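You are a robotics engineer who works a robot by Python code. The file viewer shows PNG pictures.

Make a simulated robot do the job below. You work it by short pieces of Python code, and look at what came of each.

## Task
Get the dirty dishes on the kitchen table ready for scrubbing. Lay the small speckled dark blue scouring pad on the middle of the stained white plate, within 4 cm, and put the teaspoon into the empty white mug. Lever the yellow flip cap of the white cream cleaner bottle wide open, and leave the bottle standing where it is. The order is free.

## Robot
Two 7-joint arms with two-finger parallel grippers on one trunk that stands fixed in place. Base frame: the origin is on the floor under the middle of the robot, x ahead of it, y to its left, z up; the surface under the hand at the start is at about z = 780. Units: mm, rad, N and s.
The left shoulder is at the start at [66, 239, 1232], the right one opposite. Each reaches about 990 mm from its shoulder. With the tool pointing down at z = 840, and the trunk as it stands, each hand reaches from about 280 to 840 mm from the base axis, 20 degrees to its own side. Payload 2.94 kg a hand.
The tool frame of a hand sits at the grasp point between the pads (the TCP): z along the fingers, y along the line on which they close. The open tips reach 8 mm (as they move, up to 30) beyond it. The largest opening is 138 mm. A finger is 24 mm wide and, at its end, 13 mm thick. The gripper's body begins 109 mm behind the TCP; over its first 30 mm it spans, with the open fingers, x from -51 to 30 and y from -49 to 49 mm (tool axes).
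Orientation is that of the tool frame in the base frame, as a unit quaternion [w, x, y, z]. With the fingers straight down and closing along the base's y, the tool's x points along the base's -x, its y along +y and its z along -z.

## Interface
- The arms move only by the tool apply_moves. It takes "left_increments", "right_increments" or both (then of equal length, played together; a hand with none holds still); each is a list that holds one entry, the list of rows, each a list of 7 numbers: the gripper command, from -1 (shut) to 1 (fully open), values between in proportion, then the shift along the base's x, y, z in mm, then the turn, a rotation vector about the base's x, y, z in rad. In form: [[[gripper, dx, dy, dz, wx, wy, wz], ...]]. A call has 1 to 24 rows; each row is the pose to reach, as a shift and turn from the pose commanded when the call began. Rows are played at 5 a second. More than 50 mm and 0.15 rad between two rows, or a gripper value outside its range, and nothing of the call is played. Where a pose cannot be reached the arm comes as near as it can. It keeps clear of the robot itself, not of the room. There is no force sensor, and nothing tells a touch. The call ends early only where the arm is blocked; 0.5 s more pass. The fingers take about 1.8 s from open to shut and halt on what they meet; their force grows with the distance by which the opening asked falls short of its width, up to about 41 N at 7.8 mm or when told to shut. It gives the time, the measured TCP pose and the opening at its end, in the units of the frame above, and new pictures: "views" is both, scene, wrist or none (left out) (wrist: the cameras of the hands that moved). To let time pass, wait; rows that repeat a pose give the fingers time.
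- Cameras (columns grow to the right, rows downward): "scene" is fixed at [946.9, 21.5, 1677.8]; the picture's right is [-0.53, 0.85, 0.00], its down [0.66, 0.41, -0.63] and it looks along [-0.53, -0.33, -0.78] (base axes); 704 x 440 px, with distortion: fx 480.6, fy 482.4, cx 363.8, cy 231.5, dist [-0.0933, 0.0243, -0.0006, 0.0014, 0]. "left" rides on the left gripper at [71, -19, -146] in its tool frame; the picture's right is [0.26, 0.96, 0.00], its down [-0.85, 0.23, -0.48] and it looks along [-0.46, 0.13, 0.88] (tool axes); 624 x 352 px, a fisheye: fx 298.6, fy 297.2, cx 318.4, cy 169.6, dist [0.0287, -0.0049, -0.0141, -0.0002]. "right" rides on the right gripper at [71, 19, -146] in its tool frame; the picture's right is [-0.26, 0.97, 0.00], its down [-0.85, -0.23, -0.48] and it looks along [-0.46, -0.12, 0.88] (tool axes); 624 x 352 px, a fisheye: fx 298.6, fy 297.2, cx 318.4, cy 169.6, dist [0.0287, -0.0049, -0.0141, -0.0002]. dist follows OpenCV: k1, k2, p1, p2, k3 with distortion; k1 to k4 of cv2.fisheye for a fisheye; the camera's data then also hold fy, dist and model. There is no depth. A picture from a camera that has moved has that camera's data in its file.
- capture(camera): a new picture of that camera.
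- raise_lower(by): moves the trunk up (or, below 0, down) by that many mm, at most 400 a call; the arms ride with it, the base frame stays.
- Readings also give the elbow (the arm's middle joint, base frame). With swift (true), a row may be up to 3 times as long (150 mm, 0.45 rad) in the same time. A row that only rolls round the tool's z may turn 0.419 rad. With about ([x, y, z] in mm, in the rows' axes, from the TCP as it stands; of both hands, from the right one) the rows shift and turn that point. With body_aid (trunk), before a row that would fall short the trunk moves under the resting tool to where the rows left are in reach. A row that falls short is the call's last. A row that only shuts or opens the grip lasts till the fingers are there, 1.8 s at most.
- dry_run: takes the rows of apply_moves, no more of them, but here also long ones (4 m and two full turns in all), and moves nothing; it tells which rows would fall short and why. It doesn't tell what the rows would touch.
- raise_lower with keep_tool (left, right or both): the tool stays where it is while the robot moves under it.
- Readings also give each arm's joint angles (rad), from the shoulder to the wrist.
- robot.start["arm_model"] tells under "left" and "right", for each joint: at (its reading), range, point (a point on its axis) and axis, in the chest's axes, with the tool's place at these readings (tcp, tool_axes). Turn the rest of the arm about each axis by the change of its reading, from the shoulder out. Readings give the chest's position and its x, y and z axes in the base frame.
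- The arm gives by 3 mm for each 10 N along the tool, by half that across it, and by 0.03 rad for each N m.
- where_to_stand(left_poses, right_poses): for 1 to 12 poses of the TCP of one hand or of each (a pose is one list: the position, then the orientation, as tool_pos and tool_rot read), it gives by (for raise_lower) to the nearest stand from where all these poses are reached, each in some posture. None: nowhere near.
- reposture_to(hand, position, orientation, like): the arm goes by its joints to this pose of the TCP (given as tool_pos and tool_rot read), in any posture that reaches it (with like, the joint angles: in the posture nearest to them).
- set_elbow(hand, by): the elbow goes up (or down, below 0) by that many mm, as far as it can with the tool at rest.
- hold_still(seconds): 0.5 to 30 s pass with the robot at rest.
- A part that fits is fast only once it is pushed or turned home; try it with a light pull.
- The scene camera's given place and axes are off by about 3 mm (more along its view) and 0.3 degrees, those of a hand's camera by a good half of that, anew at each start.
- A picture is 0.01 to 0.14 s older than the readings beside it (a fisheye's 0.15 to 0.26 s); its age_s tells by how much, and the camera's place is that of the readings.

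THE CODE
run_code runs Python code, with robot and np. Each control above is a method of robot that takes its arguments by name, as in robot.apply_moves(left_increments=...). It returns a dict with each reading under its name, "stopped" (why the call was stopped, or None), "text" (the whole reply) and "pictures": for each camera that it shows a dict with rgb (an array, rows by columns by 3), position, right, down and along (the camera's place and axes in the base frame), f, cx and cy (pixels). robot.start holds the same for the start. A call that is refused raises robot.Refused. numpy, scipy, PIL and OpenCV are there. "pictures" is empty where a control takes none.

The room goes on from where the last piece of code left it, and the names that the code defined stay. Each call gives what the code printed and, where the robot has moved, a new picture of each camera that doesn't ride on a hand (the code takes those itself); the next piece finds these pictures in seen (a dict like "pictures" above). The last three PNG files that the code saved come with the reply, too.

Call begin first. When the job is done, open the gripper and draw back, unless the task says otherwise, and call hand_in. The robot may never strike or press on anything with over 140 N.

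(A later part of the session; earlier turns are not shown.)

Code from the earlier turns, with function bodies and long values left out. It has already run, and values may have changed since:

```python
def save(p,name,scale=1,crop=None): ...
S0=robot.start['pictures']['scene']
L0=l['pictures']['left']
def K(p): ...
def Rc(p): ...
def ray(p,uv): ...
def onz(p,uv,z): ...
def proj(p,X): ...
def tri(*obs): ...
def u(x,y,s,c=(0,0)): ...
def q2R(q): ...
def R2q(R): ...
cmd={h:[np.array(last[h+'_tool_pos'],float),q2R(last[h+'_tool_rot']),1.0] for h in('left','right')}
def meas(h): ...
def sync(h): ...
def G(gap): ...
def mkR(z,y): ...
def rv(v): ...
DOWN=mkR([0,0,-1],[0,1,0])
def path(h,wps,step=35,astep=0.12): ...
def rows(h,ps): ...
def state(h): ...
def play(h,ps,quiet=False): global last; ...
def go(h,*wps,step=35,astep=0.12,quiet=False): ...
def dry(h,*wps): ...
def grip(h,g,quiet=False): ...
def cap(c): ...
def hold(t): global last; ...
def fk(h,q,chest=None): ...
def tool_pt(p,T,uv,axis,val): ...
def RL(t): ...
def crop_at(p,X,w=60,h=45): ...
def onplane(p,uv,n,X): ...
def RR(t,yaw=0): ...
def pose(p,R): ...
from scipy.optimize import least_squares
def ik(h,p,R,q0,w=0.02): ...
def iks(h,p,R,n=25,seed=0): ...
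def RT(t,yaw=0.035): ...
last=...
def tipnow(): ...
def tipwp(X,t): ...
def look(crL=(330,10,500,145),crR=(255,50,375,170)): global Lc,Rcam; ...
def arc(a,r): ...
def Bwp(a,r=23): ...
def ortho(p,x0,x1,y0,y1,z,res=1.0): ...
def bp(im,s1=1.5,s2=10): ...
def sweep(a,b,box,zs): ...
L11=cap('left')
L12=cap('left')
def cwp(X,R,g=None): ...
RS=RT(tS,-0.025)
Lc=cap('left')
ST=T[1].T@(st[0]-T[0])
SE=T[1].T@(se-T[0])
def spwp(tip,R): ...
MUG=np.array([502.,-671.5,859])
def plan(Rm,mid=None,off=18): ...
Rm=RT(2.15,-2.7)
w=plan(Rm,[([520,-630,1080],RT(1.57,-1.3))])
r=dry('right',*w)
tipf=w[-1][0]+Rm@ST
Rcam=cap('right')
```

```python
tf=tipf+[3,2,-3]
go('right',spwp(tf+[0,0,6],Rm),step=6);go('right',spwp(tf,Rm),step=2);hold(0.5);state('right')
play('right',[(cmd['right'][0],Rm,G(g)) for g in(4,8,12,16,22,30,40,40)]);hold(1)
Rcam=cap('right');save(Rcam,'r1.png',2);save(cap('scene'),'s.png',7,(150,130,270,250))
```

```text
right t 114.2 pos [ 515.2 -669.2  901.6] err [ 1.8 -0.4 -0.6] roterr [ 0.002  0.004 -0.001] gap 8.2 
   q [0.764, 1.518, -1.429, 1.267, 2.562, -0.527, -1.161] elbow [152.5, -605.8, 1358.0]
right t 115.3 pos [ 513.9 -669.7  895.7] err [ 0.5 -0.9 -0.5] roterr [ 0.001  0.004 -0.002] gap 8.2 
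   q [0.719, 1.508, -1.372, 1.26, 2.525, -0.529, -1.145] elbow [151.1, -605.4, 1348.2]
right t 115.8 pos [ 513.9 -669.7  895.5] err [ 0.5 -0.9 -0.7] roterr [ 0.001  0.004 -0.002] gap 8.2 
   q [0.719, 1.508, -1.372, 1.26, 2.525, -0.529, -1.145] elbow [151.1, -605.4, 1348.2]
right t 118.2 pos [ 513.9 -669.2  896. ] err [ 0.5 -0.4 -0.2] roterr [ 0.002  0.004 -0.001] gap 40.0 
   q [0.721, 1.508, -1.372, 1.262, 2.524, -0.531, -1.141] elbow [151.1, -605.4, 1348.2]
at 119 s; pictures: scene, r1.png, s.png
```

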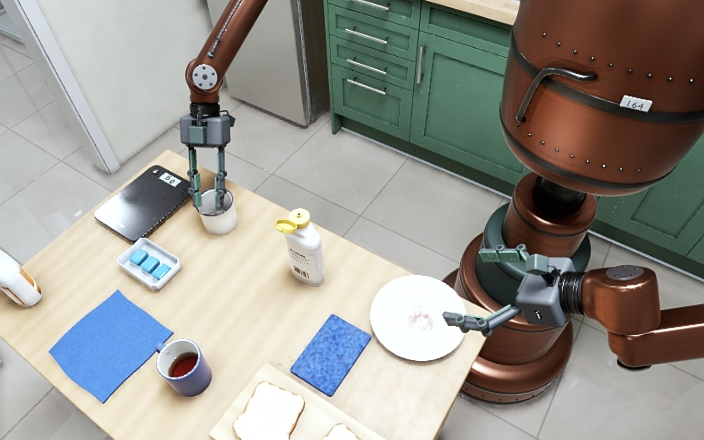

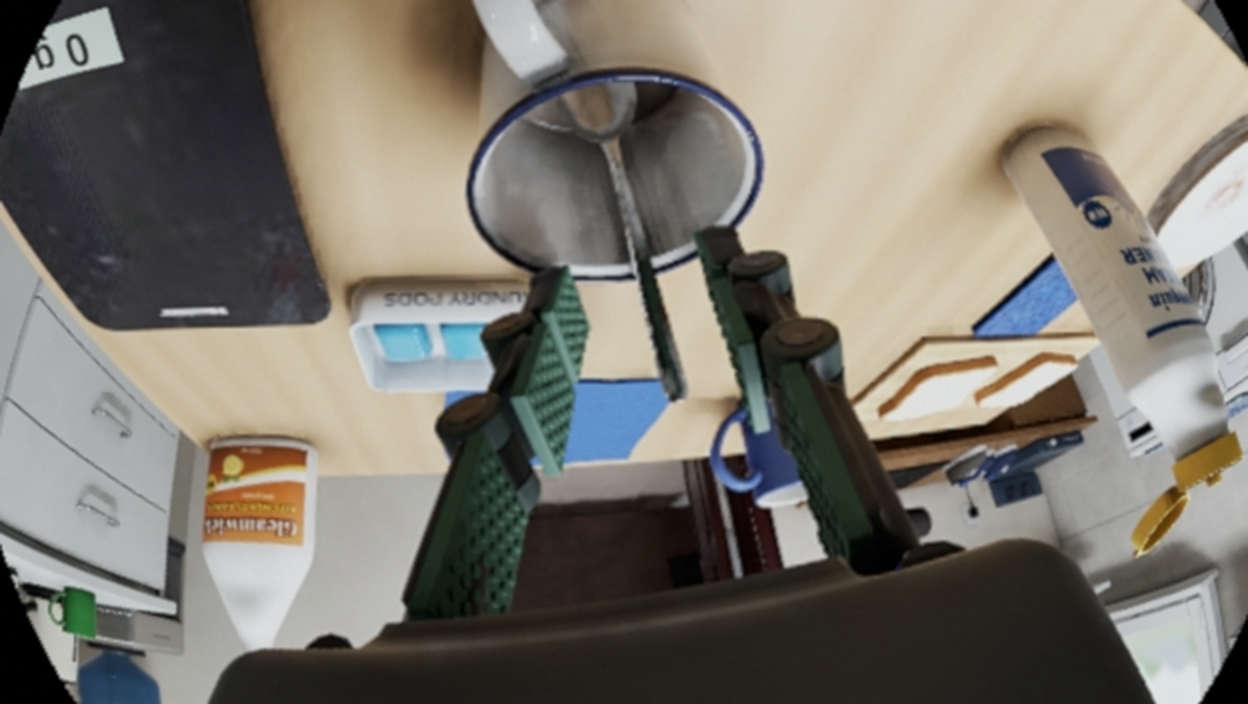

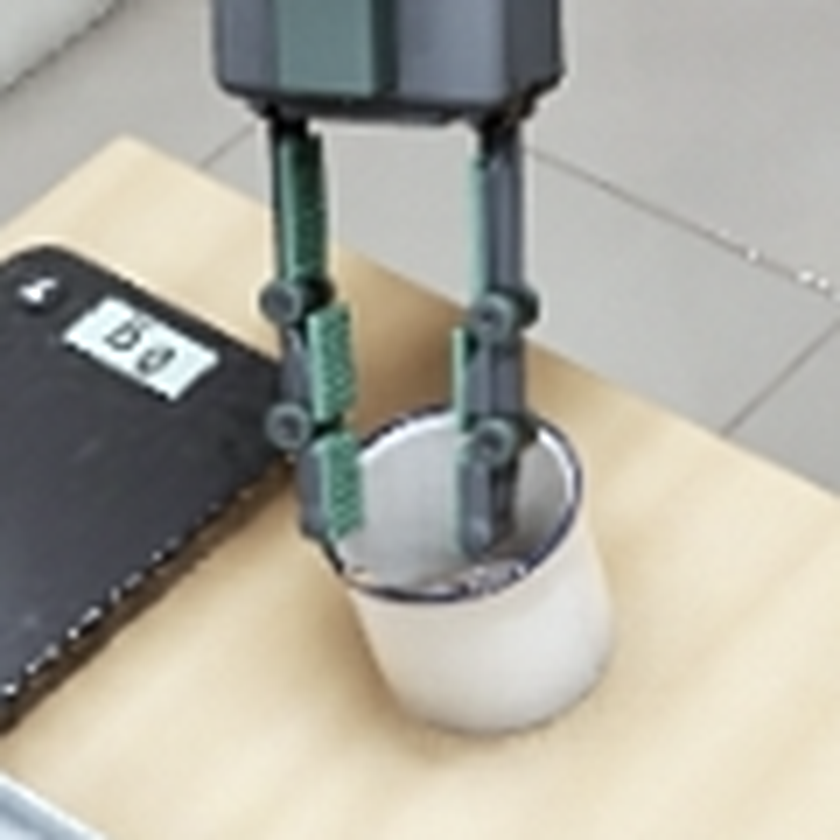

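```python
p=cmd['right'][0]
go('right',(p-Rm[:,2]*30+[0,0,15],),(p-Rm[:,2]*50+[0,0,110],),step=15)
obs=[(S0,[u(*a,2.5) for a in((925,788),(1168,795),(1040,687),(1052,902))]),
     (L0,[u(*a,2) for a in((432,137),(629,137),(533,43),(530,236))]),
     (L11,[u(*a,2) for a in((594,560),(780,380),(650,435))]),
     (L12,[u(*a,2) for a in((568,540),(755,368),(620,420))]),
     (Lc,[u(*a,2) for a in((550,312),(812,570),(320,465),(750,405))])]
def f(v): return [np.linalg.norm(onz(p,a,v[2])[:2]-v[:2])-v[3] for p,al in obs for a in al]
s=least_squares(f,[480,-138,800,100]);print(s.x,s.fun.round(1));PL=s.x
print('stain',tri((L11,u(785,580,2)),(L12,u(812,599,2)),(Lc,u(598,572,2))))
go('left',([450,150,1020],RL(0.6)))
RP=rv([0,0,0.01])@DOWN
dry('right',([540,-620,1100],RP,G(125)),([600,-420,1110],),([638,-252,1080],),([638,-252,803],),([638,-252,870],),([480,-138,870],),([480,-138,810],))
```

```text
right t 121.8 pos [ 487.9 -681.1 1048. ] err [-0.7 -0.6  0. ] roterr [ 0.004  0.004 -0.   ] gap 40.0 
   q [0.81, 1.82, -1.307, 1.531, 2.421, -0.658, -0.944] elbow [83.4, -611.0, 1445.3]
[ 480.111 -142.6    800.494   99.914] [-3.1  3.5  0.2 -0.7  0.8 -1.7 -0.4 -2.2  1.1 -0.1  1.5  1.1 -0.1  2.1  1.1 -1.5 -1.7  0. ]
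stain (array([ 467.2, -131.7,  785.2]), [1.9, 0.6, 2.1])
left t 124.0 pos [ 449.5  150.1 1022.3] err [-0.5  0.1  2.3] roterr [ 0.001 -0.001  0.002] gap 138.1 
   q [0.599, 1.223, -1.047, 1.77, -0.829, 0.792, -1.548] elbow [187.5, 575.4, 1253.5]
every row is in reach
at 124 s; pictures: scene
```

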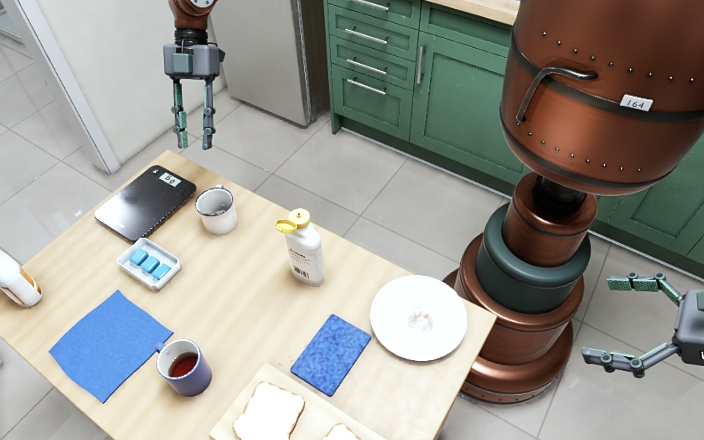

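```python
go('right',([540,-620,1100],RP,G(118)),([600,-420,1110],),([638,-250,1080],),([638,-251,900],),step=30)
go('right',([638,-251,840],),step=15)
hold(0.5);Rcam=cap('right');save(Rcam,'r1.png',2)
print(fk('right',last['right_joint angles'])[0].round(0))
print(proj(Rcam,[[565.7,-300.7,787.5],[566.4,-203.7,787.5],[711.4,-201.7,787.5],[710.6,-298,787.5]])*2)
```

```text
right t 130.4 pos [ 638.9 -251.2  899. ] err [ 0.9 -0.2 -1. ] roterr [ 0.004  0.002 -0.006] gap 117.6 
   q [1.178, 0.817, -1.473, 1.428, 1.436, -1.183, 0.864] elbow [358.4, -433.9, 1289.6]
right t 131.8 pos [ 637.5 -253.3  839.6] err [-0.5 -2.3 -0.4] roterr [ 0.004  0.002 -0.006] gap 117.6 
   q [1.115, 0.735, -1.506, 1.302, 1.403, -1.103, 0.824] elbow [361.4, -414.1, 1259.9]
[[  26. -175. 1358.]
 [  45. -246. 1369.]
 [ 137. -304. 1339.]
 [ 362. -414. 1256.]
 [ 450. -364. 1202.]
 [ 639. -253. 1096.]
 [ 639. -253. 1041.]
 [ 639. -252.  839.]]
[[434.921 101.072]
 [724.739  20.062]
 [801.84  395.494]
 [572.779 444.158]]
at 132 s; pictures: scene, r1.png
```

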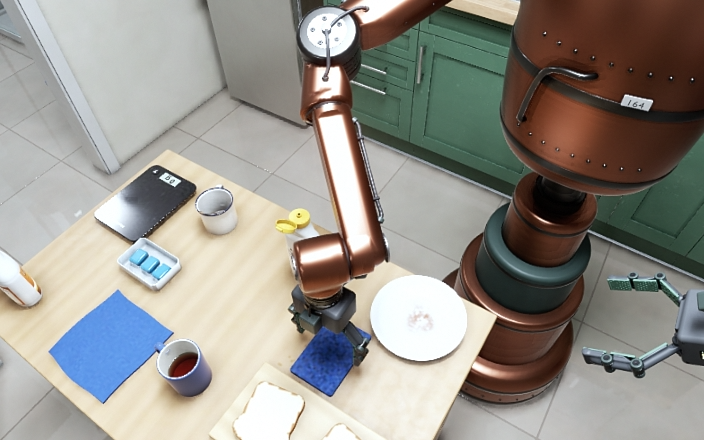

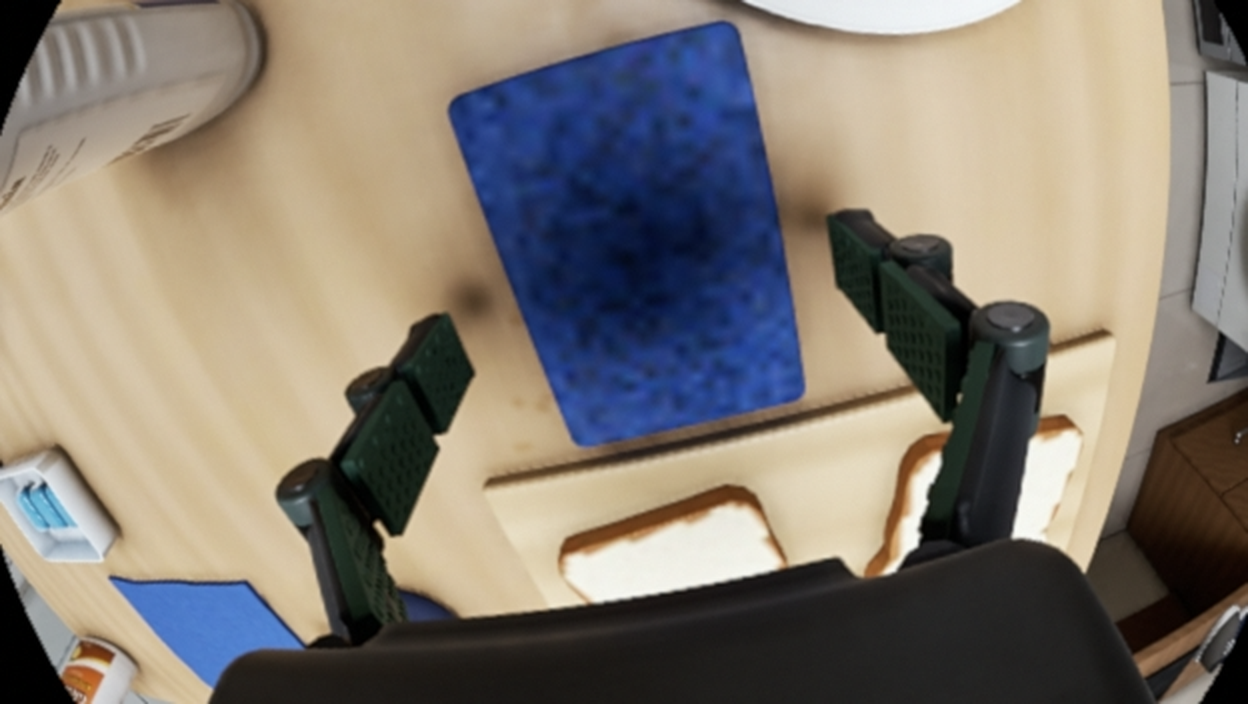

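```python
cs=np.array([onz(Rcam,u(*a,2),787.5) for a in((444,100),(737,16),(807,398),(576,451))]);print(cs,cs.mean(0))
T=meas('right');print(tool_pt(Rcam,T,u(446,312,2),0,11),tool_pt(Rcam,T,u(827,214,2),0,11))
PC=cs.mean(0)
go('right',([PC[0],PC[1]+0.5,815],None,G(110)),step=8)
go('right',([PC[0],PC[1]+0.5,804],),step=3);hold(0.5);state('right')
play('right',[(cmd['right'][0],RP,G(g)) for g in(106,102,98,95,92,92)]);hold(0.5);state('right')
Rcam=cap('right');save(Rcam,'r1.png',2);save(cap('scene'),'s.png',7,(270,290,390,410))
```

```text
[[ 566.198 -297.693  787.5  ]
 [ 565.724 -199.704  787.5  ]
 [ 712.936 -199.902  787.5  ]
 [ 714.141 -297.963  787.5  ]] [ 639.75  -248.815  787.5  ]
[ 11.  -56.1  17.3] [11.  62.1 19.6]
right t 133.5 pos [ 640.9 -248.   815.2] err [1.2 0.3 0.2] roterr [ 0.004  0.002 -0.006] gap 109.5 
   q [1.089, 0.682, -1.508, 1.222, 1.395, -1.079, 0.794] elbow [358.7, -399.5, 1241.8]
right t 134.8 pos [ 640.  -248.5  803.9] err [ 0.3 -0.2 -0.1] roterr [ 0.004  0.    -0.006] gap 109.5 
   q [1.075, 0.665, -1.51, 1.194, 1.388, -1.066, 0.785] elbow [359.9, -394.7, 1236.1]
right t 135.3 pos [ 640.1 -248.4  803.6] err [ 0.4 -0.1 -0.4] roterr [ 0.004  0.    -0.006] gap 109.5 
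   q [1.075, 0.663, -1.51, 1.192, 1.388, -1.065, 0.785] elbow [359.9, -394.7, 1236.1]
right t 137.1 pos [ 640.3 -249.5  804.8] err [ 0.6 -1.2  0.8] roterr [-0.     0.004 -0.006] gap 92.0 
   q [1.077, 0.663, -1.508, 1.192, 1.388, -1.07, 0.785] elbow [360.5, -392.9, 1233.9]
right t 137.6 pos [ 640.3 -249.5  804.8] err [ 0.6 -1.2  0.8] roterr [-0.     0.004 -0.006] gap 92.0 
   q [1.077, 0.663, -1.508, 1.194, 1.386, -1.07, 0.787] elbow [360.5, -392.9, 1233.9]
at 138 s; pictures: scene, r1.png, s.png
```

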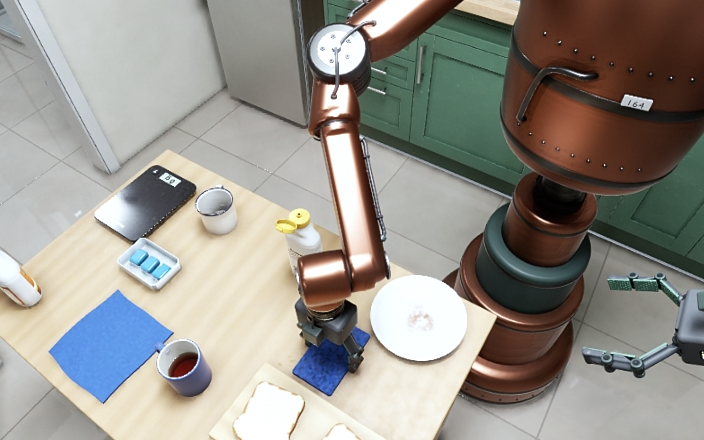

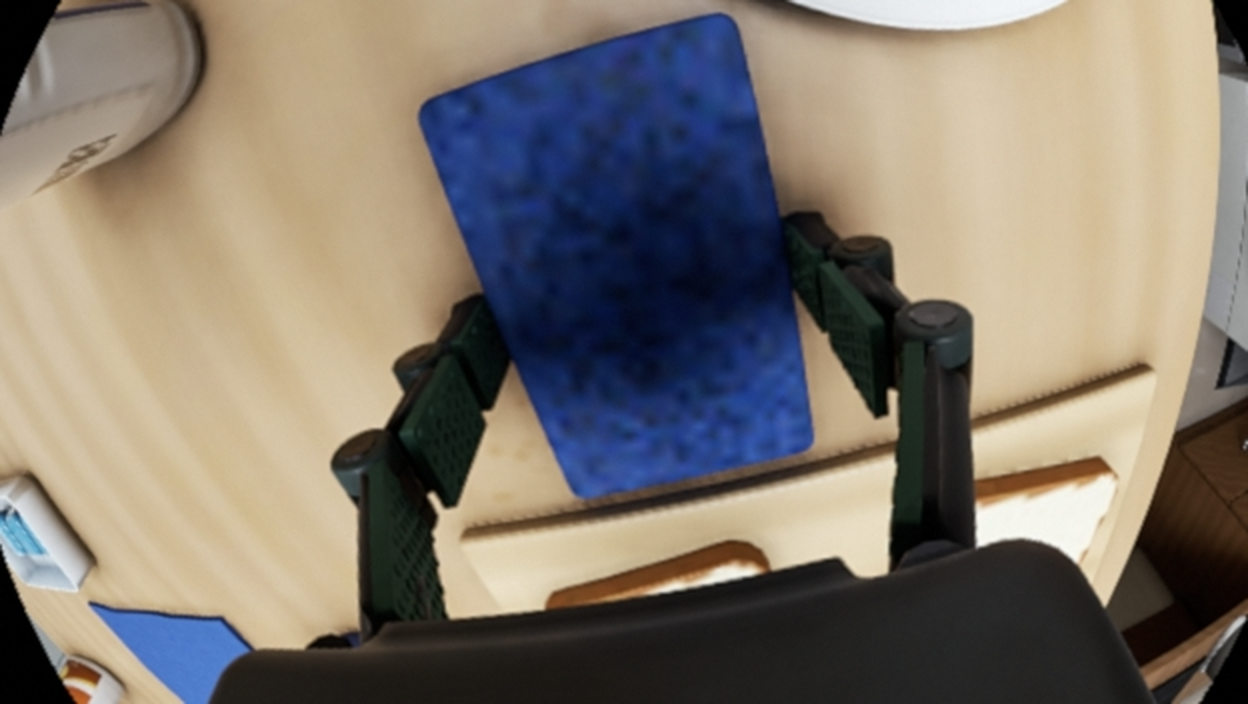

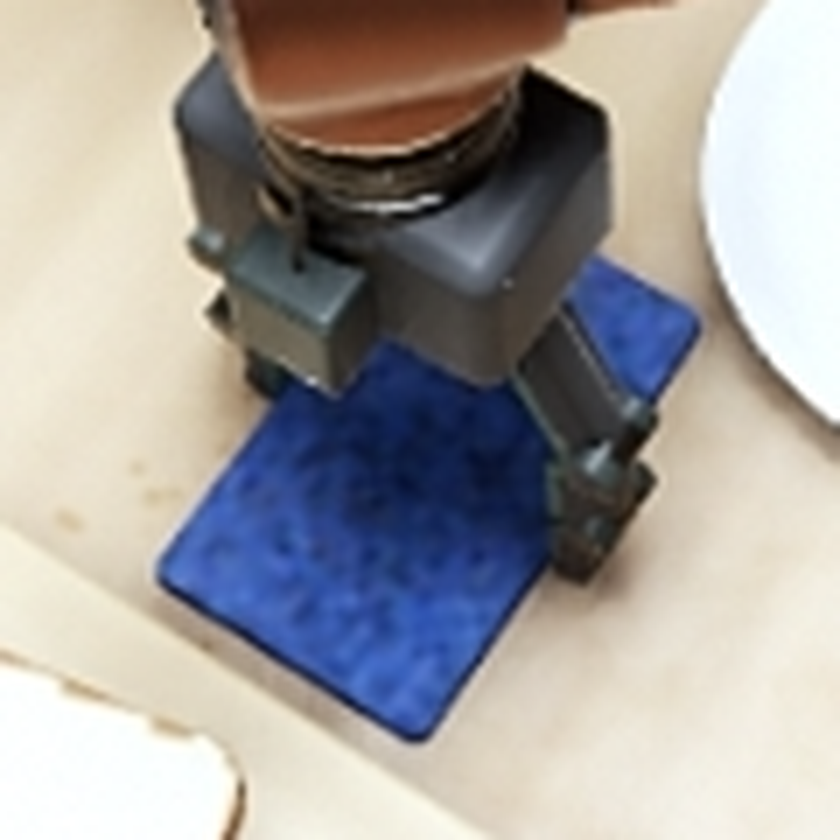

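```python
play('right',[(cmd['right'][0],RP,G(g)) for g in(88,88)]);hold(0.5);state('right')
p=cmd['right'][0]
go('right',(p+[0,0,25],),step=5);hold(0.5);state('right')
Rcam=cap('right');save(Rcam,'r1.png',2);save(cap('scene'),'s.png',7,(270,290,390,410))
```

```text
right t 138.4 pos [ 639.7 -247.8  805.4] err [-0.   0.5  1.4] roterr [-0.     0.002 -0.006] gap 87.9 
   q [1.079, 0.663, -1.508, 1.196, 1.384, -1.07, 0.791] elbow [360.9, -391.8, 1234.5]
right t 138.9 pos [ 639.7 -247.8  805.4] err [-0.   0.5  1.4] roterr [-0.     0.002 -0.006] gap 87.9 
   q [1.079, 0.663, -1.508, 1.197, 1.384, -1.07, 0.791] elbow [360.9, -391.8, 1234.5]
right t 140.3 pos [ 639.6 -247.5  827.3] err [-0.1  0.8 -1.7] roterr [-0.     0.002 -0.008] gap 87.9 
   q [1.114, 0.709, -1.518, 1.271, 1.403, -1.089, 0.822] elbow [363.5, -406.4, 1251.4]
right t 140.8 pos [ 639.7 -247.8  827.6] err [-0.   0.5 -1.4] roterr [-0.     0.004 -0.006] gap 87.2 
   q [1.114, 0.709, -1.518, 1.269, 1.403, -1.091, 0.82] elbow [363.5, -406.4, 1251.4]
at 141 s; pictures: scene, r1.png, s.png
```

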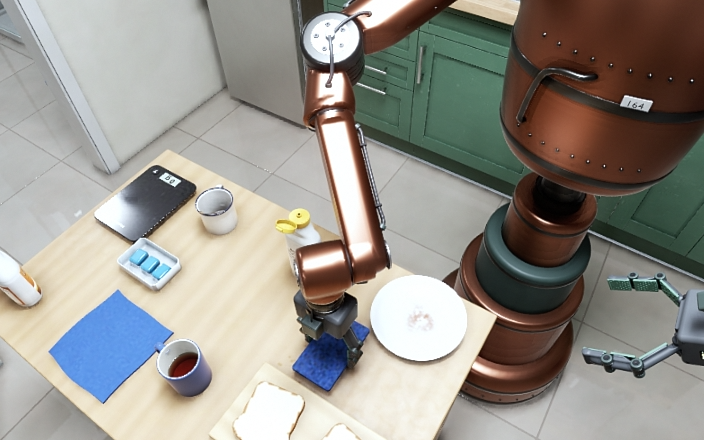

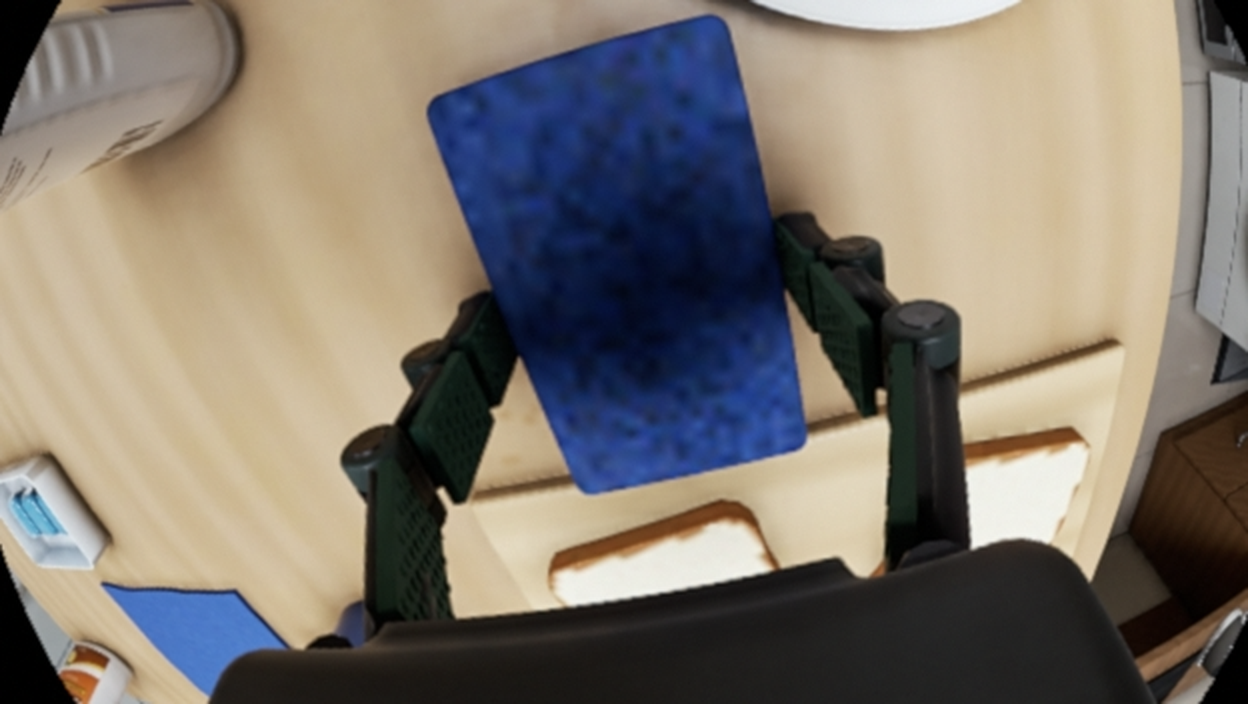

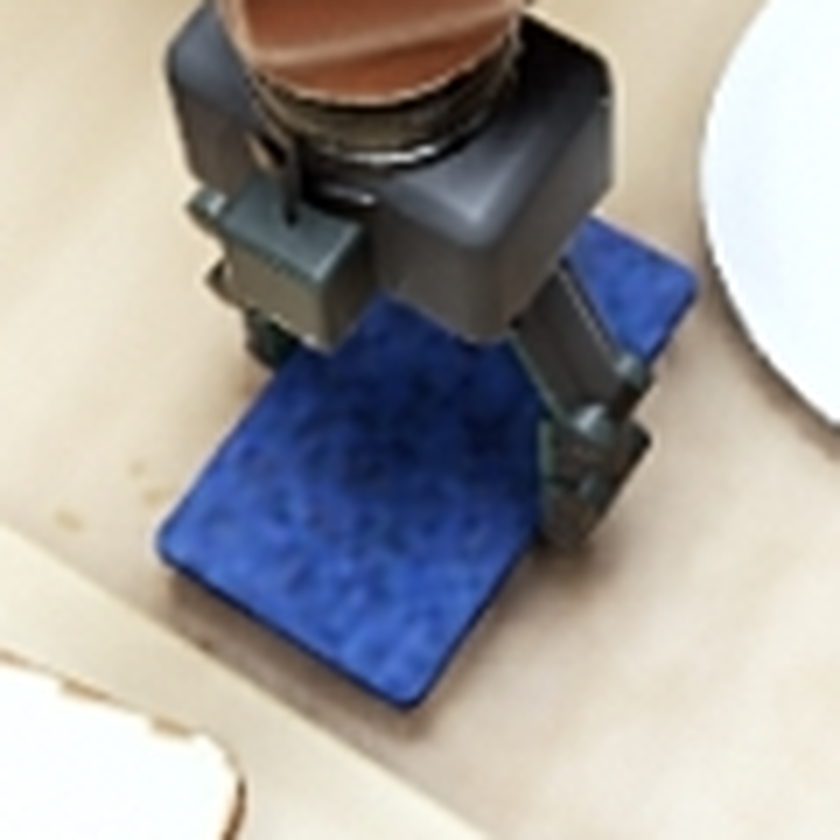

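```python
go('right',([638,-248,865],),([481,-141,865],),step=18)
go('right',([480.5,-141,830],),step=8);hold(0.5);state('right')
Rcam=cap('right');save(Rcam,'r1.png',2);save(cap('scene'),'s.png',7,(360,255,480,375))
a=np.linspace(0,2*np.pi,8,endpoint=False);print(proj(Rcam,np.c_[PL[0]+100*np.cos(a),PL[1]+100*np.sin(a),a*0+PL[2]])*2)
```

```text
right t 144.2 pos [ 482.1 -140.8  863.1] err [ 1.1  0.2 -1.9] roterr [ 0.002  0.002 -0.004] gap 87.2 
   q [1.084, 0.817, -1.573, 1.934, 1.121, -1.196, 1.424] elbow [342.5, -445.4, 1261.7]
right t 145.7 pos [ 480.2 -140.8  830.5] err [-0.3  0.2  0.5] roterr [ 0.004  0.004 -0.004] gap 87.2 
   q [1.038, 0.775, -1.59, 1.861, 1.079, -1.157, 1.405] elbow [342.6, -434.4, 1239.9]
right t 146.2 pos [ 480.1 -140.8  830.4] err [-0.4  0.2  0.4] roterr [ 0.004  0.002 -0.004] gap 87.2 
   q [1.037, 0.777, -1.59, 1.862, 1.077, -1.157, 1.407] elbow [343.1, -436.6, 1238.1]
[[697.492 504.22 ]
 [866.111 406.926]
 [932.472 210.548]
 [810.771   1.58 ]
 [538.108 -39.289]
 [349.912 134.28 ]
 [361.423 349.998]
 [505.803 484.373]]
at 146 s; pictures: scene, r1.png, s.png
```

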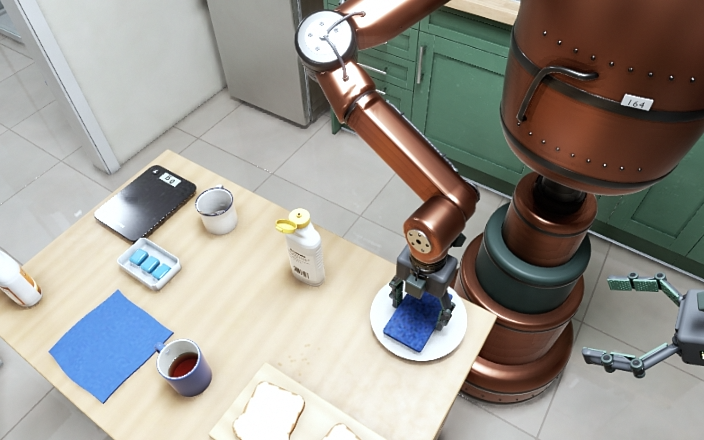

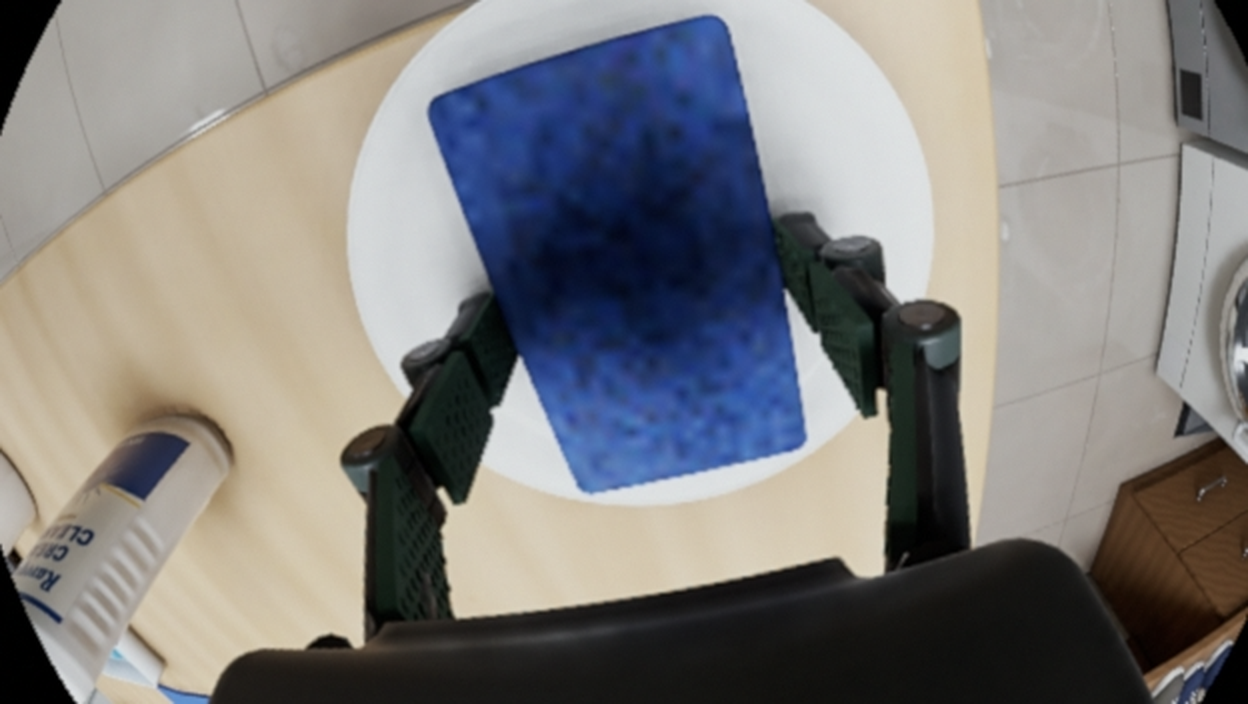

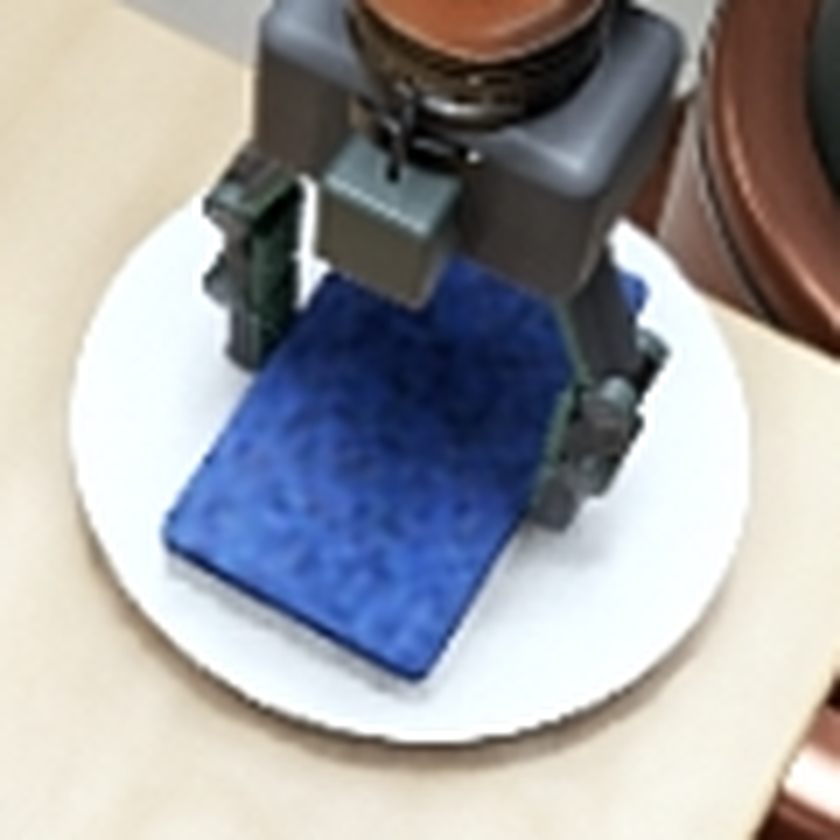

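```python
go('right',([480,-140.5,822.5],),step=2.5);hold(0.5);state('right')
play('right',[(cmd['right'][0],RP,G(g)) for g in(92,96,101,107,114,118,118)])
go('right',([480,-140.5,860],),step=10);go('right',([490,-150,960],None,1.0),step=25);hold(0.5)
Rcam=cap('right');save(Rcam,'r1.png',2);Rplate=Rcam
go('right',([540,-180,1120],),([540,-480,1150],),step=30);hold(2)
Rcam=cap('right');save(Rcam,'r2.png',2)
Sf=cap('scene');save(Sf,'s.png',2.5)
```

```text
right t 147.3 pos [ 479.  -140.7  822.1] err [-1.  -0.2 -0.4] roterr [ 0.004  0.002 -0.004] gap 87.2 
   q [1.044, 0.77, -1.611, 1.854, 1.075, -1.14, 1.414] elbow [342.2, -432.2, 1239.4]
right t 147.8 pos [ 478.8 -140.7  821.8] err [-1.2 -0.2 -0.7] roterr [ 0.004  0.002 -0.004] gap 87.2 
   q [1.044, 0.77, -1.611, 1.852, 1.075, -1.14, 1.414] elbow [342.2, -432.2, 1239.4]
right t 149.5 pos [ 478.9 -140.6  821.9] err [-1.1 -0.1 -0.6] roterr [ 0.004  0.004 -0.004] gap 117.8 
   q [1.044, 0.77, -1.611, 1.852, 1.077, -1.14, 1.412] elbow [341.1, -432.6, 1239.3]
right t 150.8 pos [ 480.3 -139.5  859.7] err [ 0.3  1.  -0.3] roterr [ 0.004  0.004 -0.004] gap 117.8 
   q [1.084, 0.812, -1.576, 1.929, 1.119, -1.19, 1.426] elbow [346.3, -439.6, 1257.2]
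right t 152.3 pos [ 488.8 -151.1  959.7] err [-1.2 -1.1 -0.3] roterr [ 0.004  0.002 -0.004] gap 137.9 
   q [1.211, 0.932, -1.485, 2.07, 1.292, -1.293, 1.414] elbow [345.8, -466.4, 1318.7]
right t 156.8 pos [ 539.7 -480.6 1149.3] err [-0.3 -0.6 -0.7] roterr [ 0.004  0.002 -0.002] gap 137.9 
   q [1.293, 1.531, -1.278, 1.81, 1.74, -1.45, 0.55] elbow [194.1, -584.1, 1443.5]
at 159 s; pictures: scene, r1.png, r2.png, s.png
```

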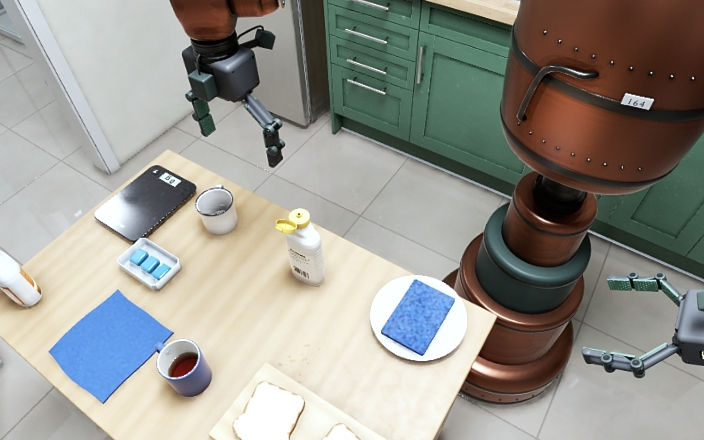

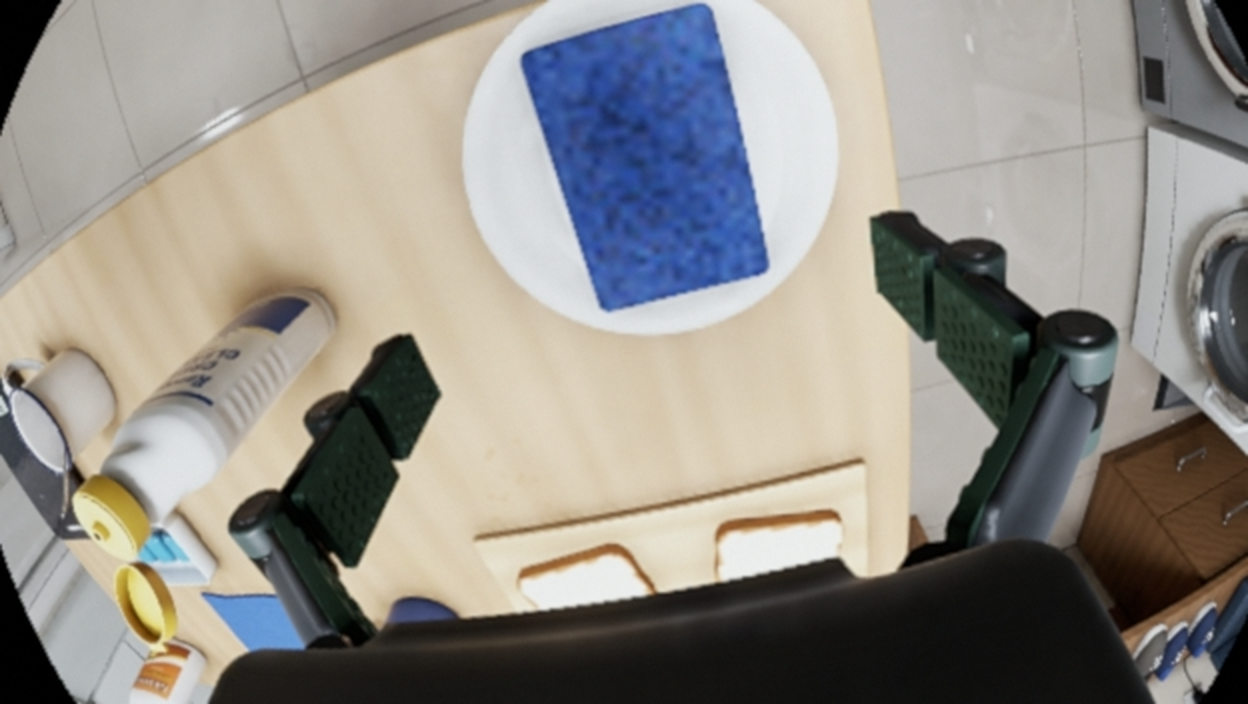

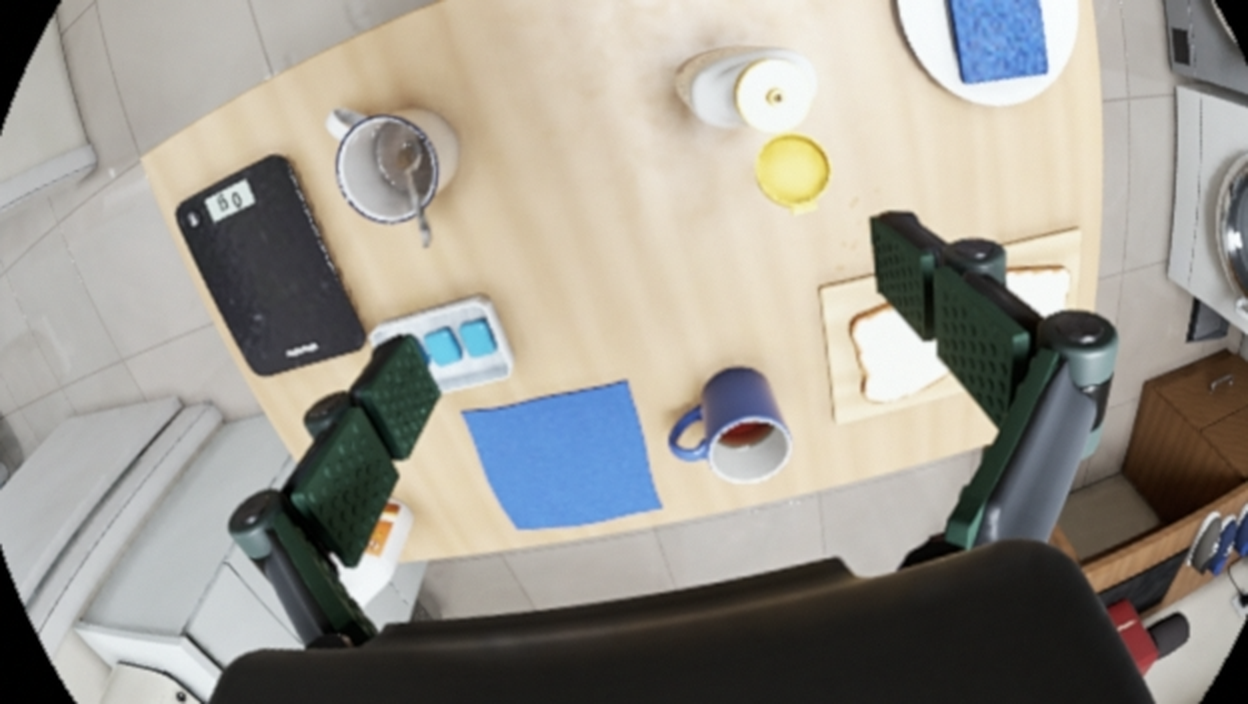

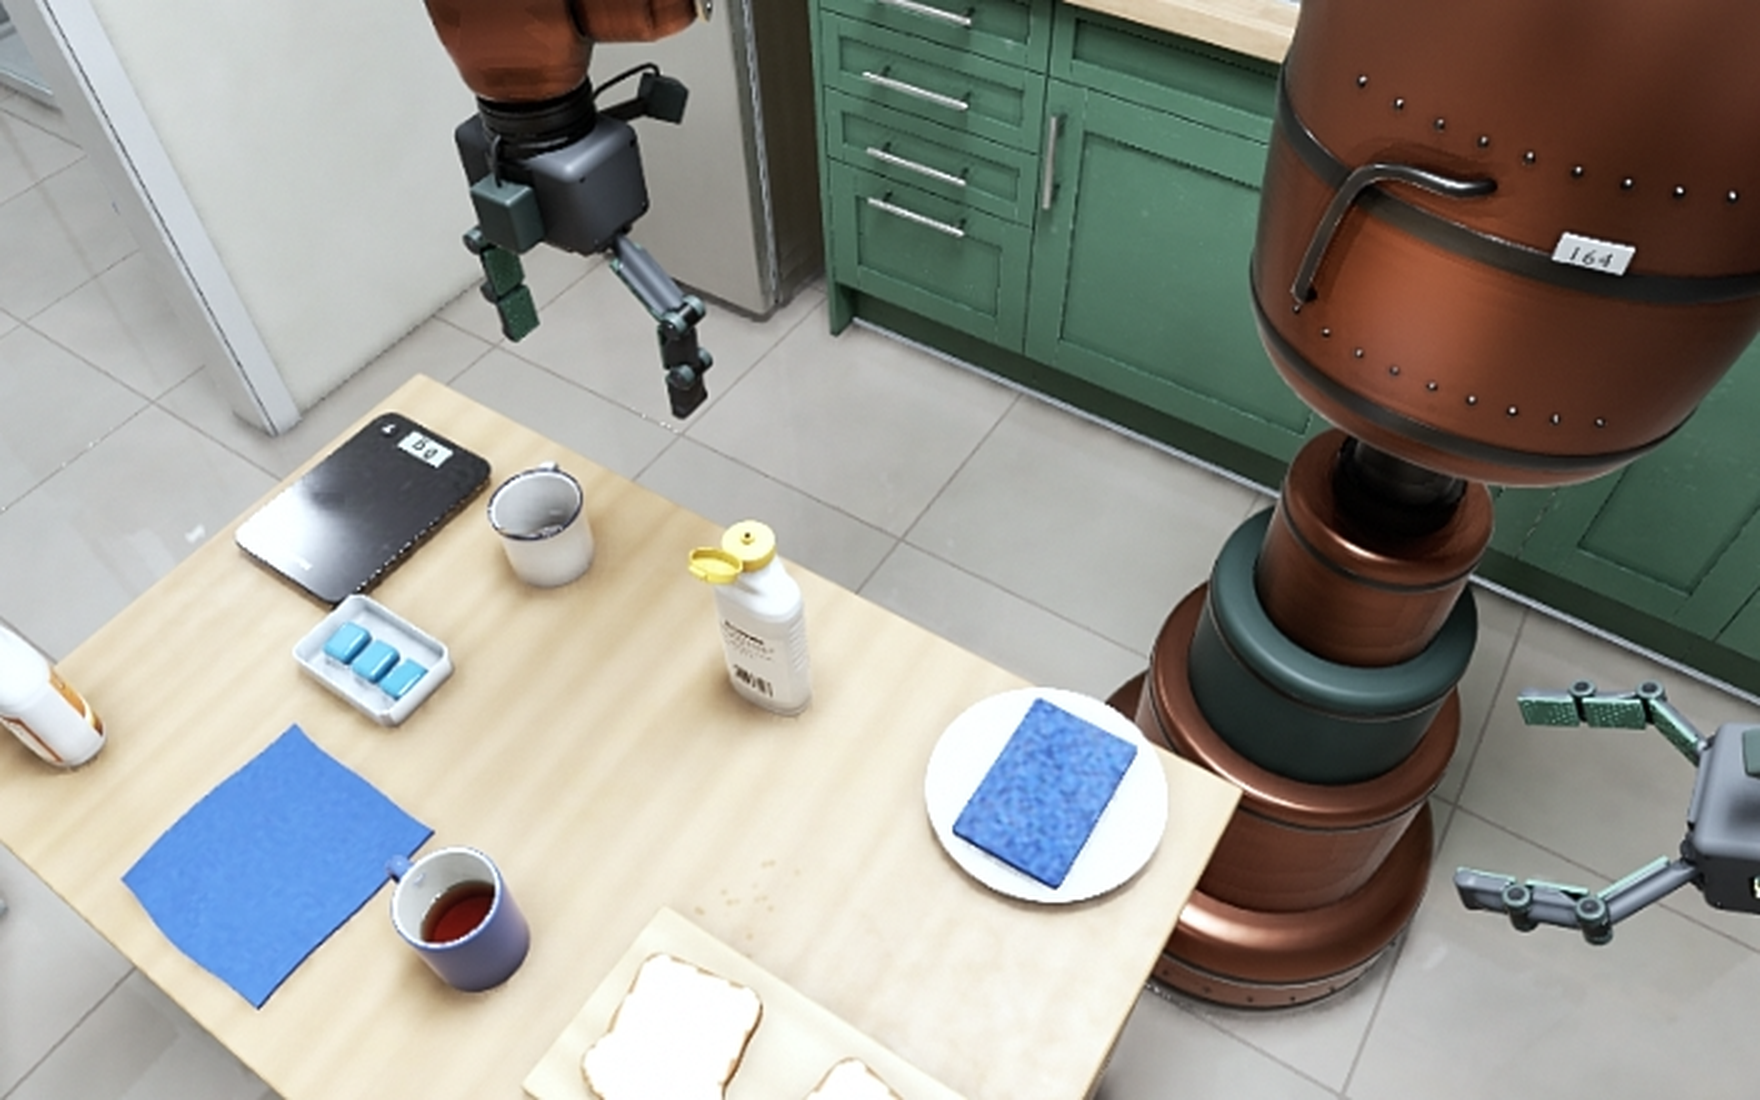

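```python
c=np.mean([onz(Sf,u(*a,2.5),804) for a in((1040,697),(1139,745),(1058,886),(951,830))],0)
pc=np.mean([onz(Sf,u(*a,2.5),800) for a in((925,788),(1168,795),(1040,687),(1052,902))],0)
print('pad',c,'plate',pc,PL[:2],'offset',np.linalg.norm(c[:2]-PL[:2]))
sp=tri((Sf,u(746,537,2.5)),(Rcam,u(775,97,2)));tb=tri((Sf,u(697,573,2.5)),(Rcam,u(806,211,2)));print('spout',sp,'tab',tb)
hg=np.array([sp[0][0]+19.5,sp[0][2]-6]);d=tb[0][[0,2]]-hg;print('lid angle about',180-np.degrees(np.arctan2(d[1],d[0]))-7)
```

```text
pad [ 477.89  -138.973  804.   ] plate [ 479.311 -139.547  800.   ] [ 480.111 -142.6  ] offset 4.253207146915245
spout (array([ 510.8, -400. ,  988. ]), [0.8, 0.8]) tab (array([ 568.5, -398.6, 1006.3]), [1.0, 1.0])
lid angle about 140.53851392276584
at 159 s; pictures: none, as the robot has not moved
```

Request:
hand_in()

```text
Handed in.
```

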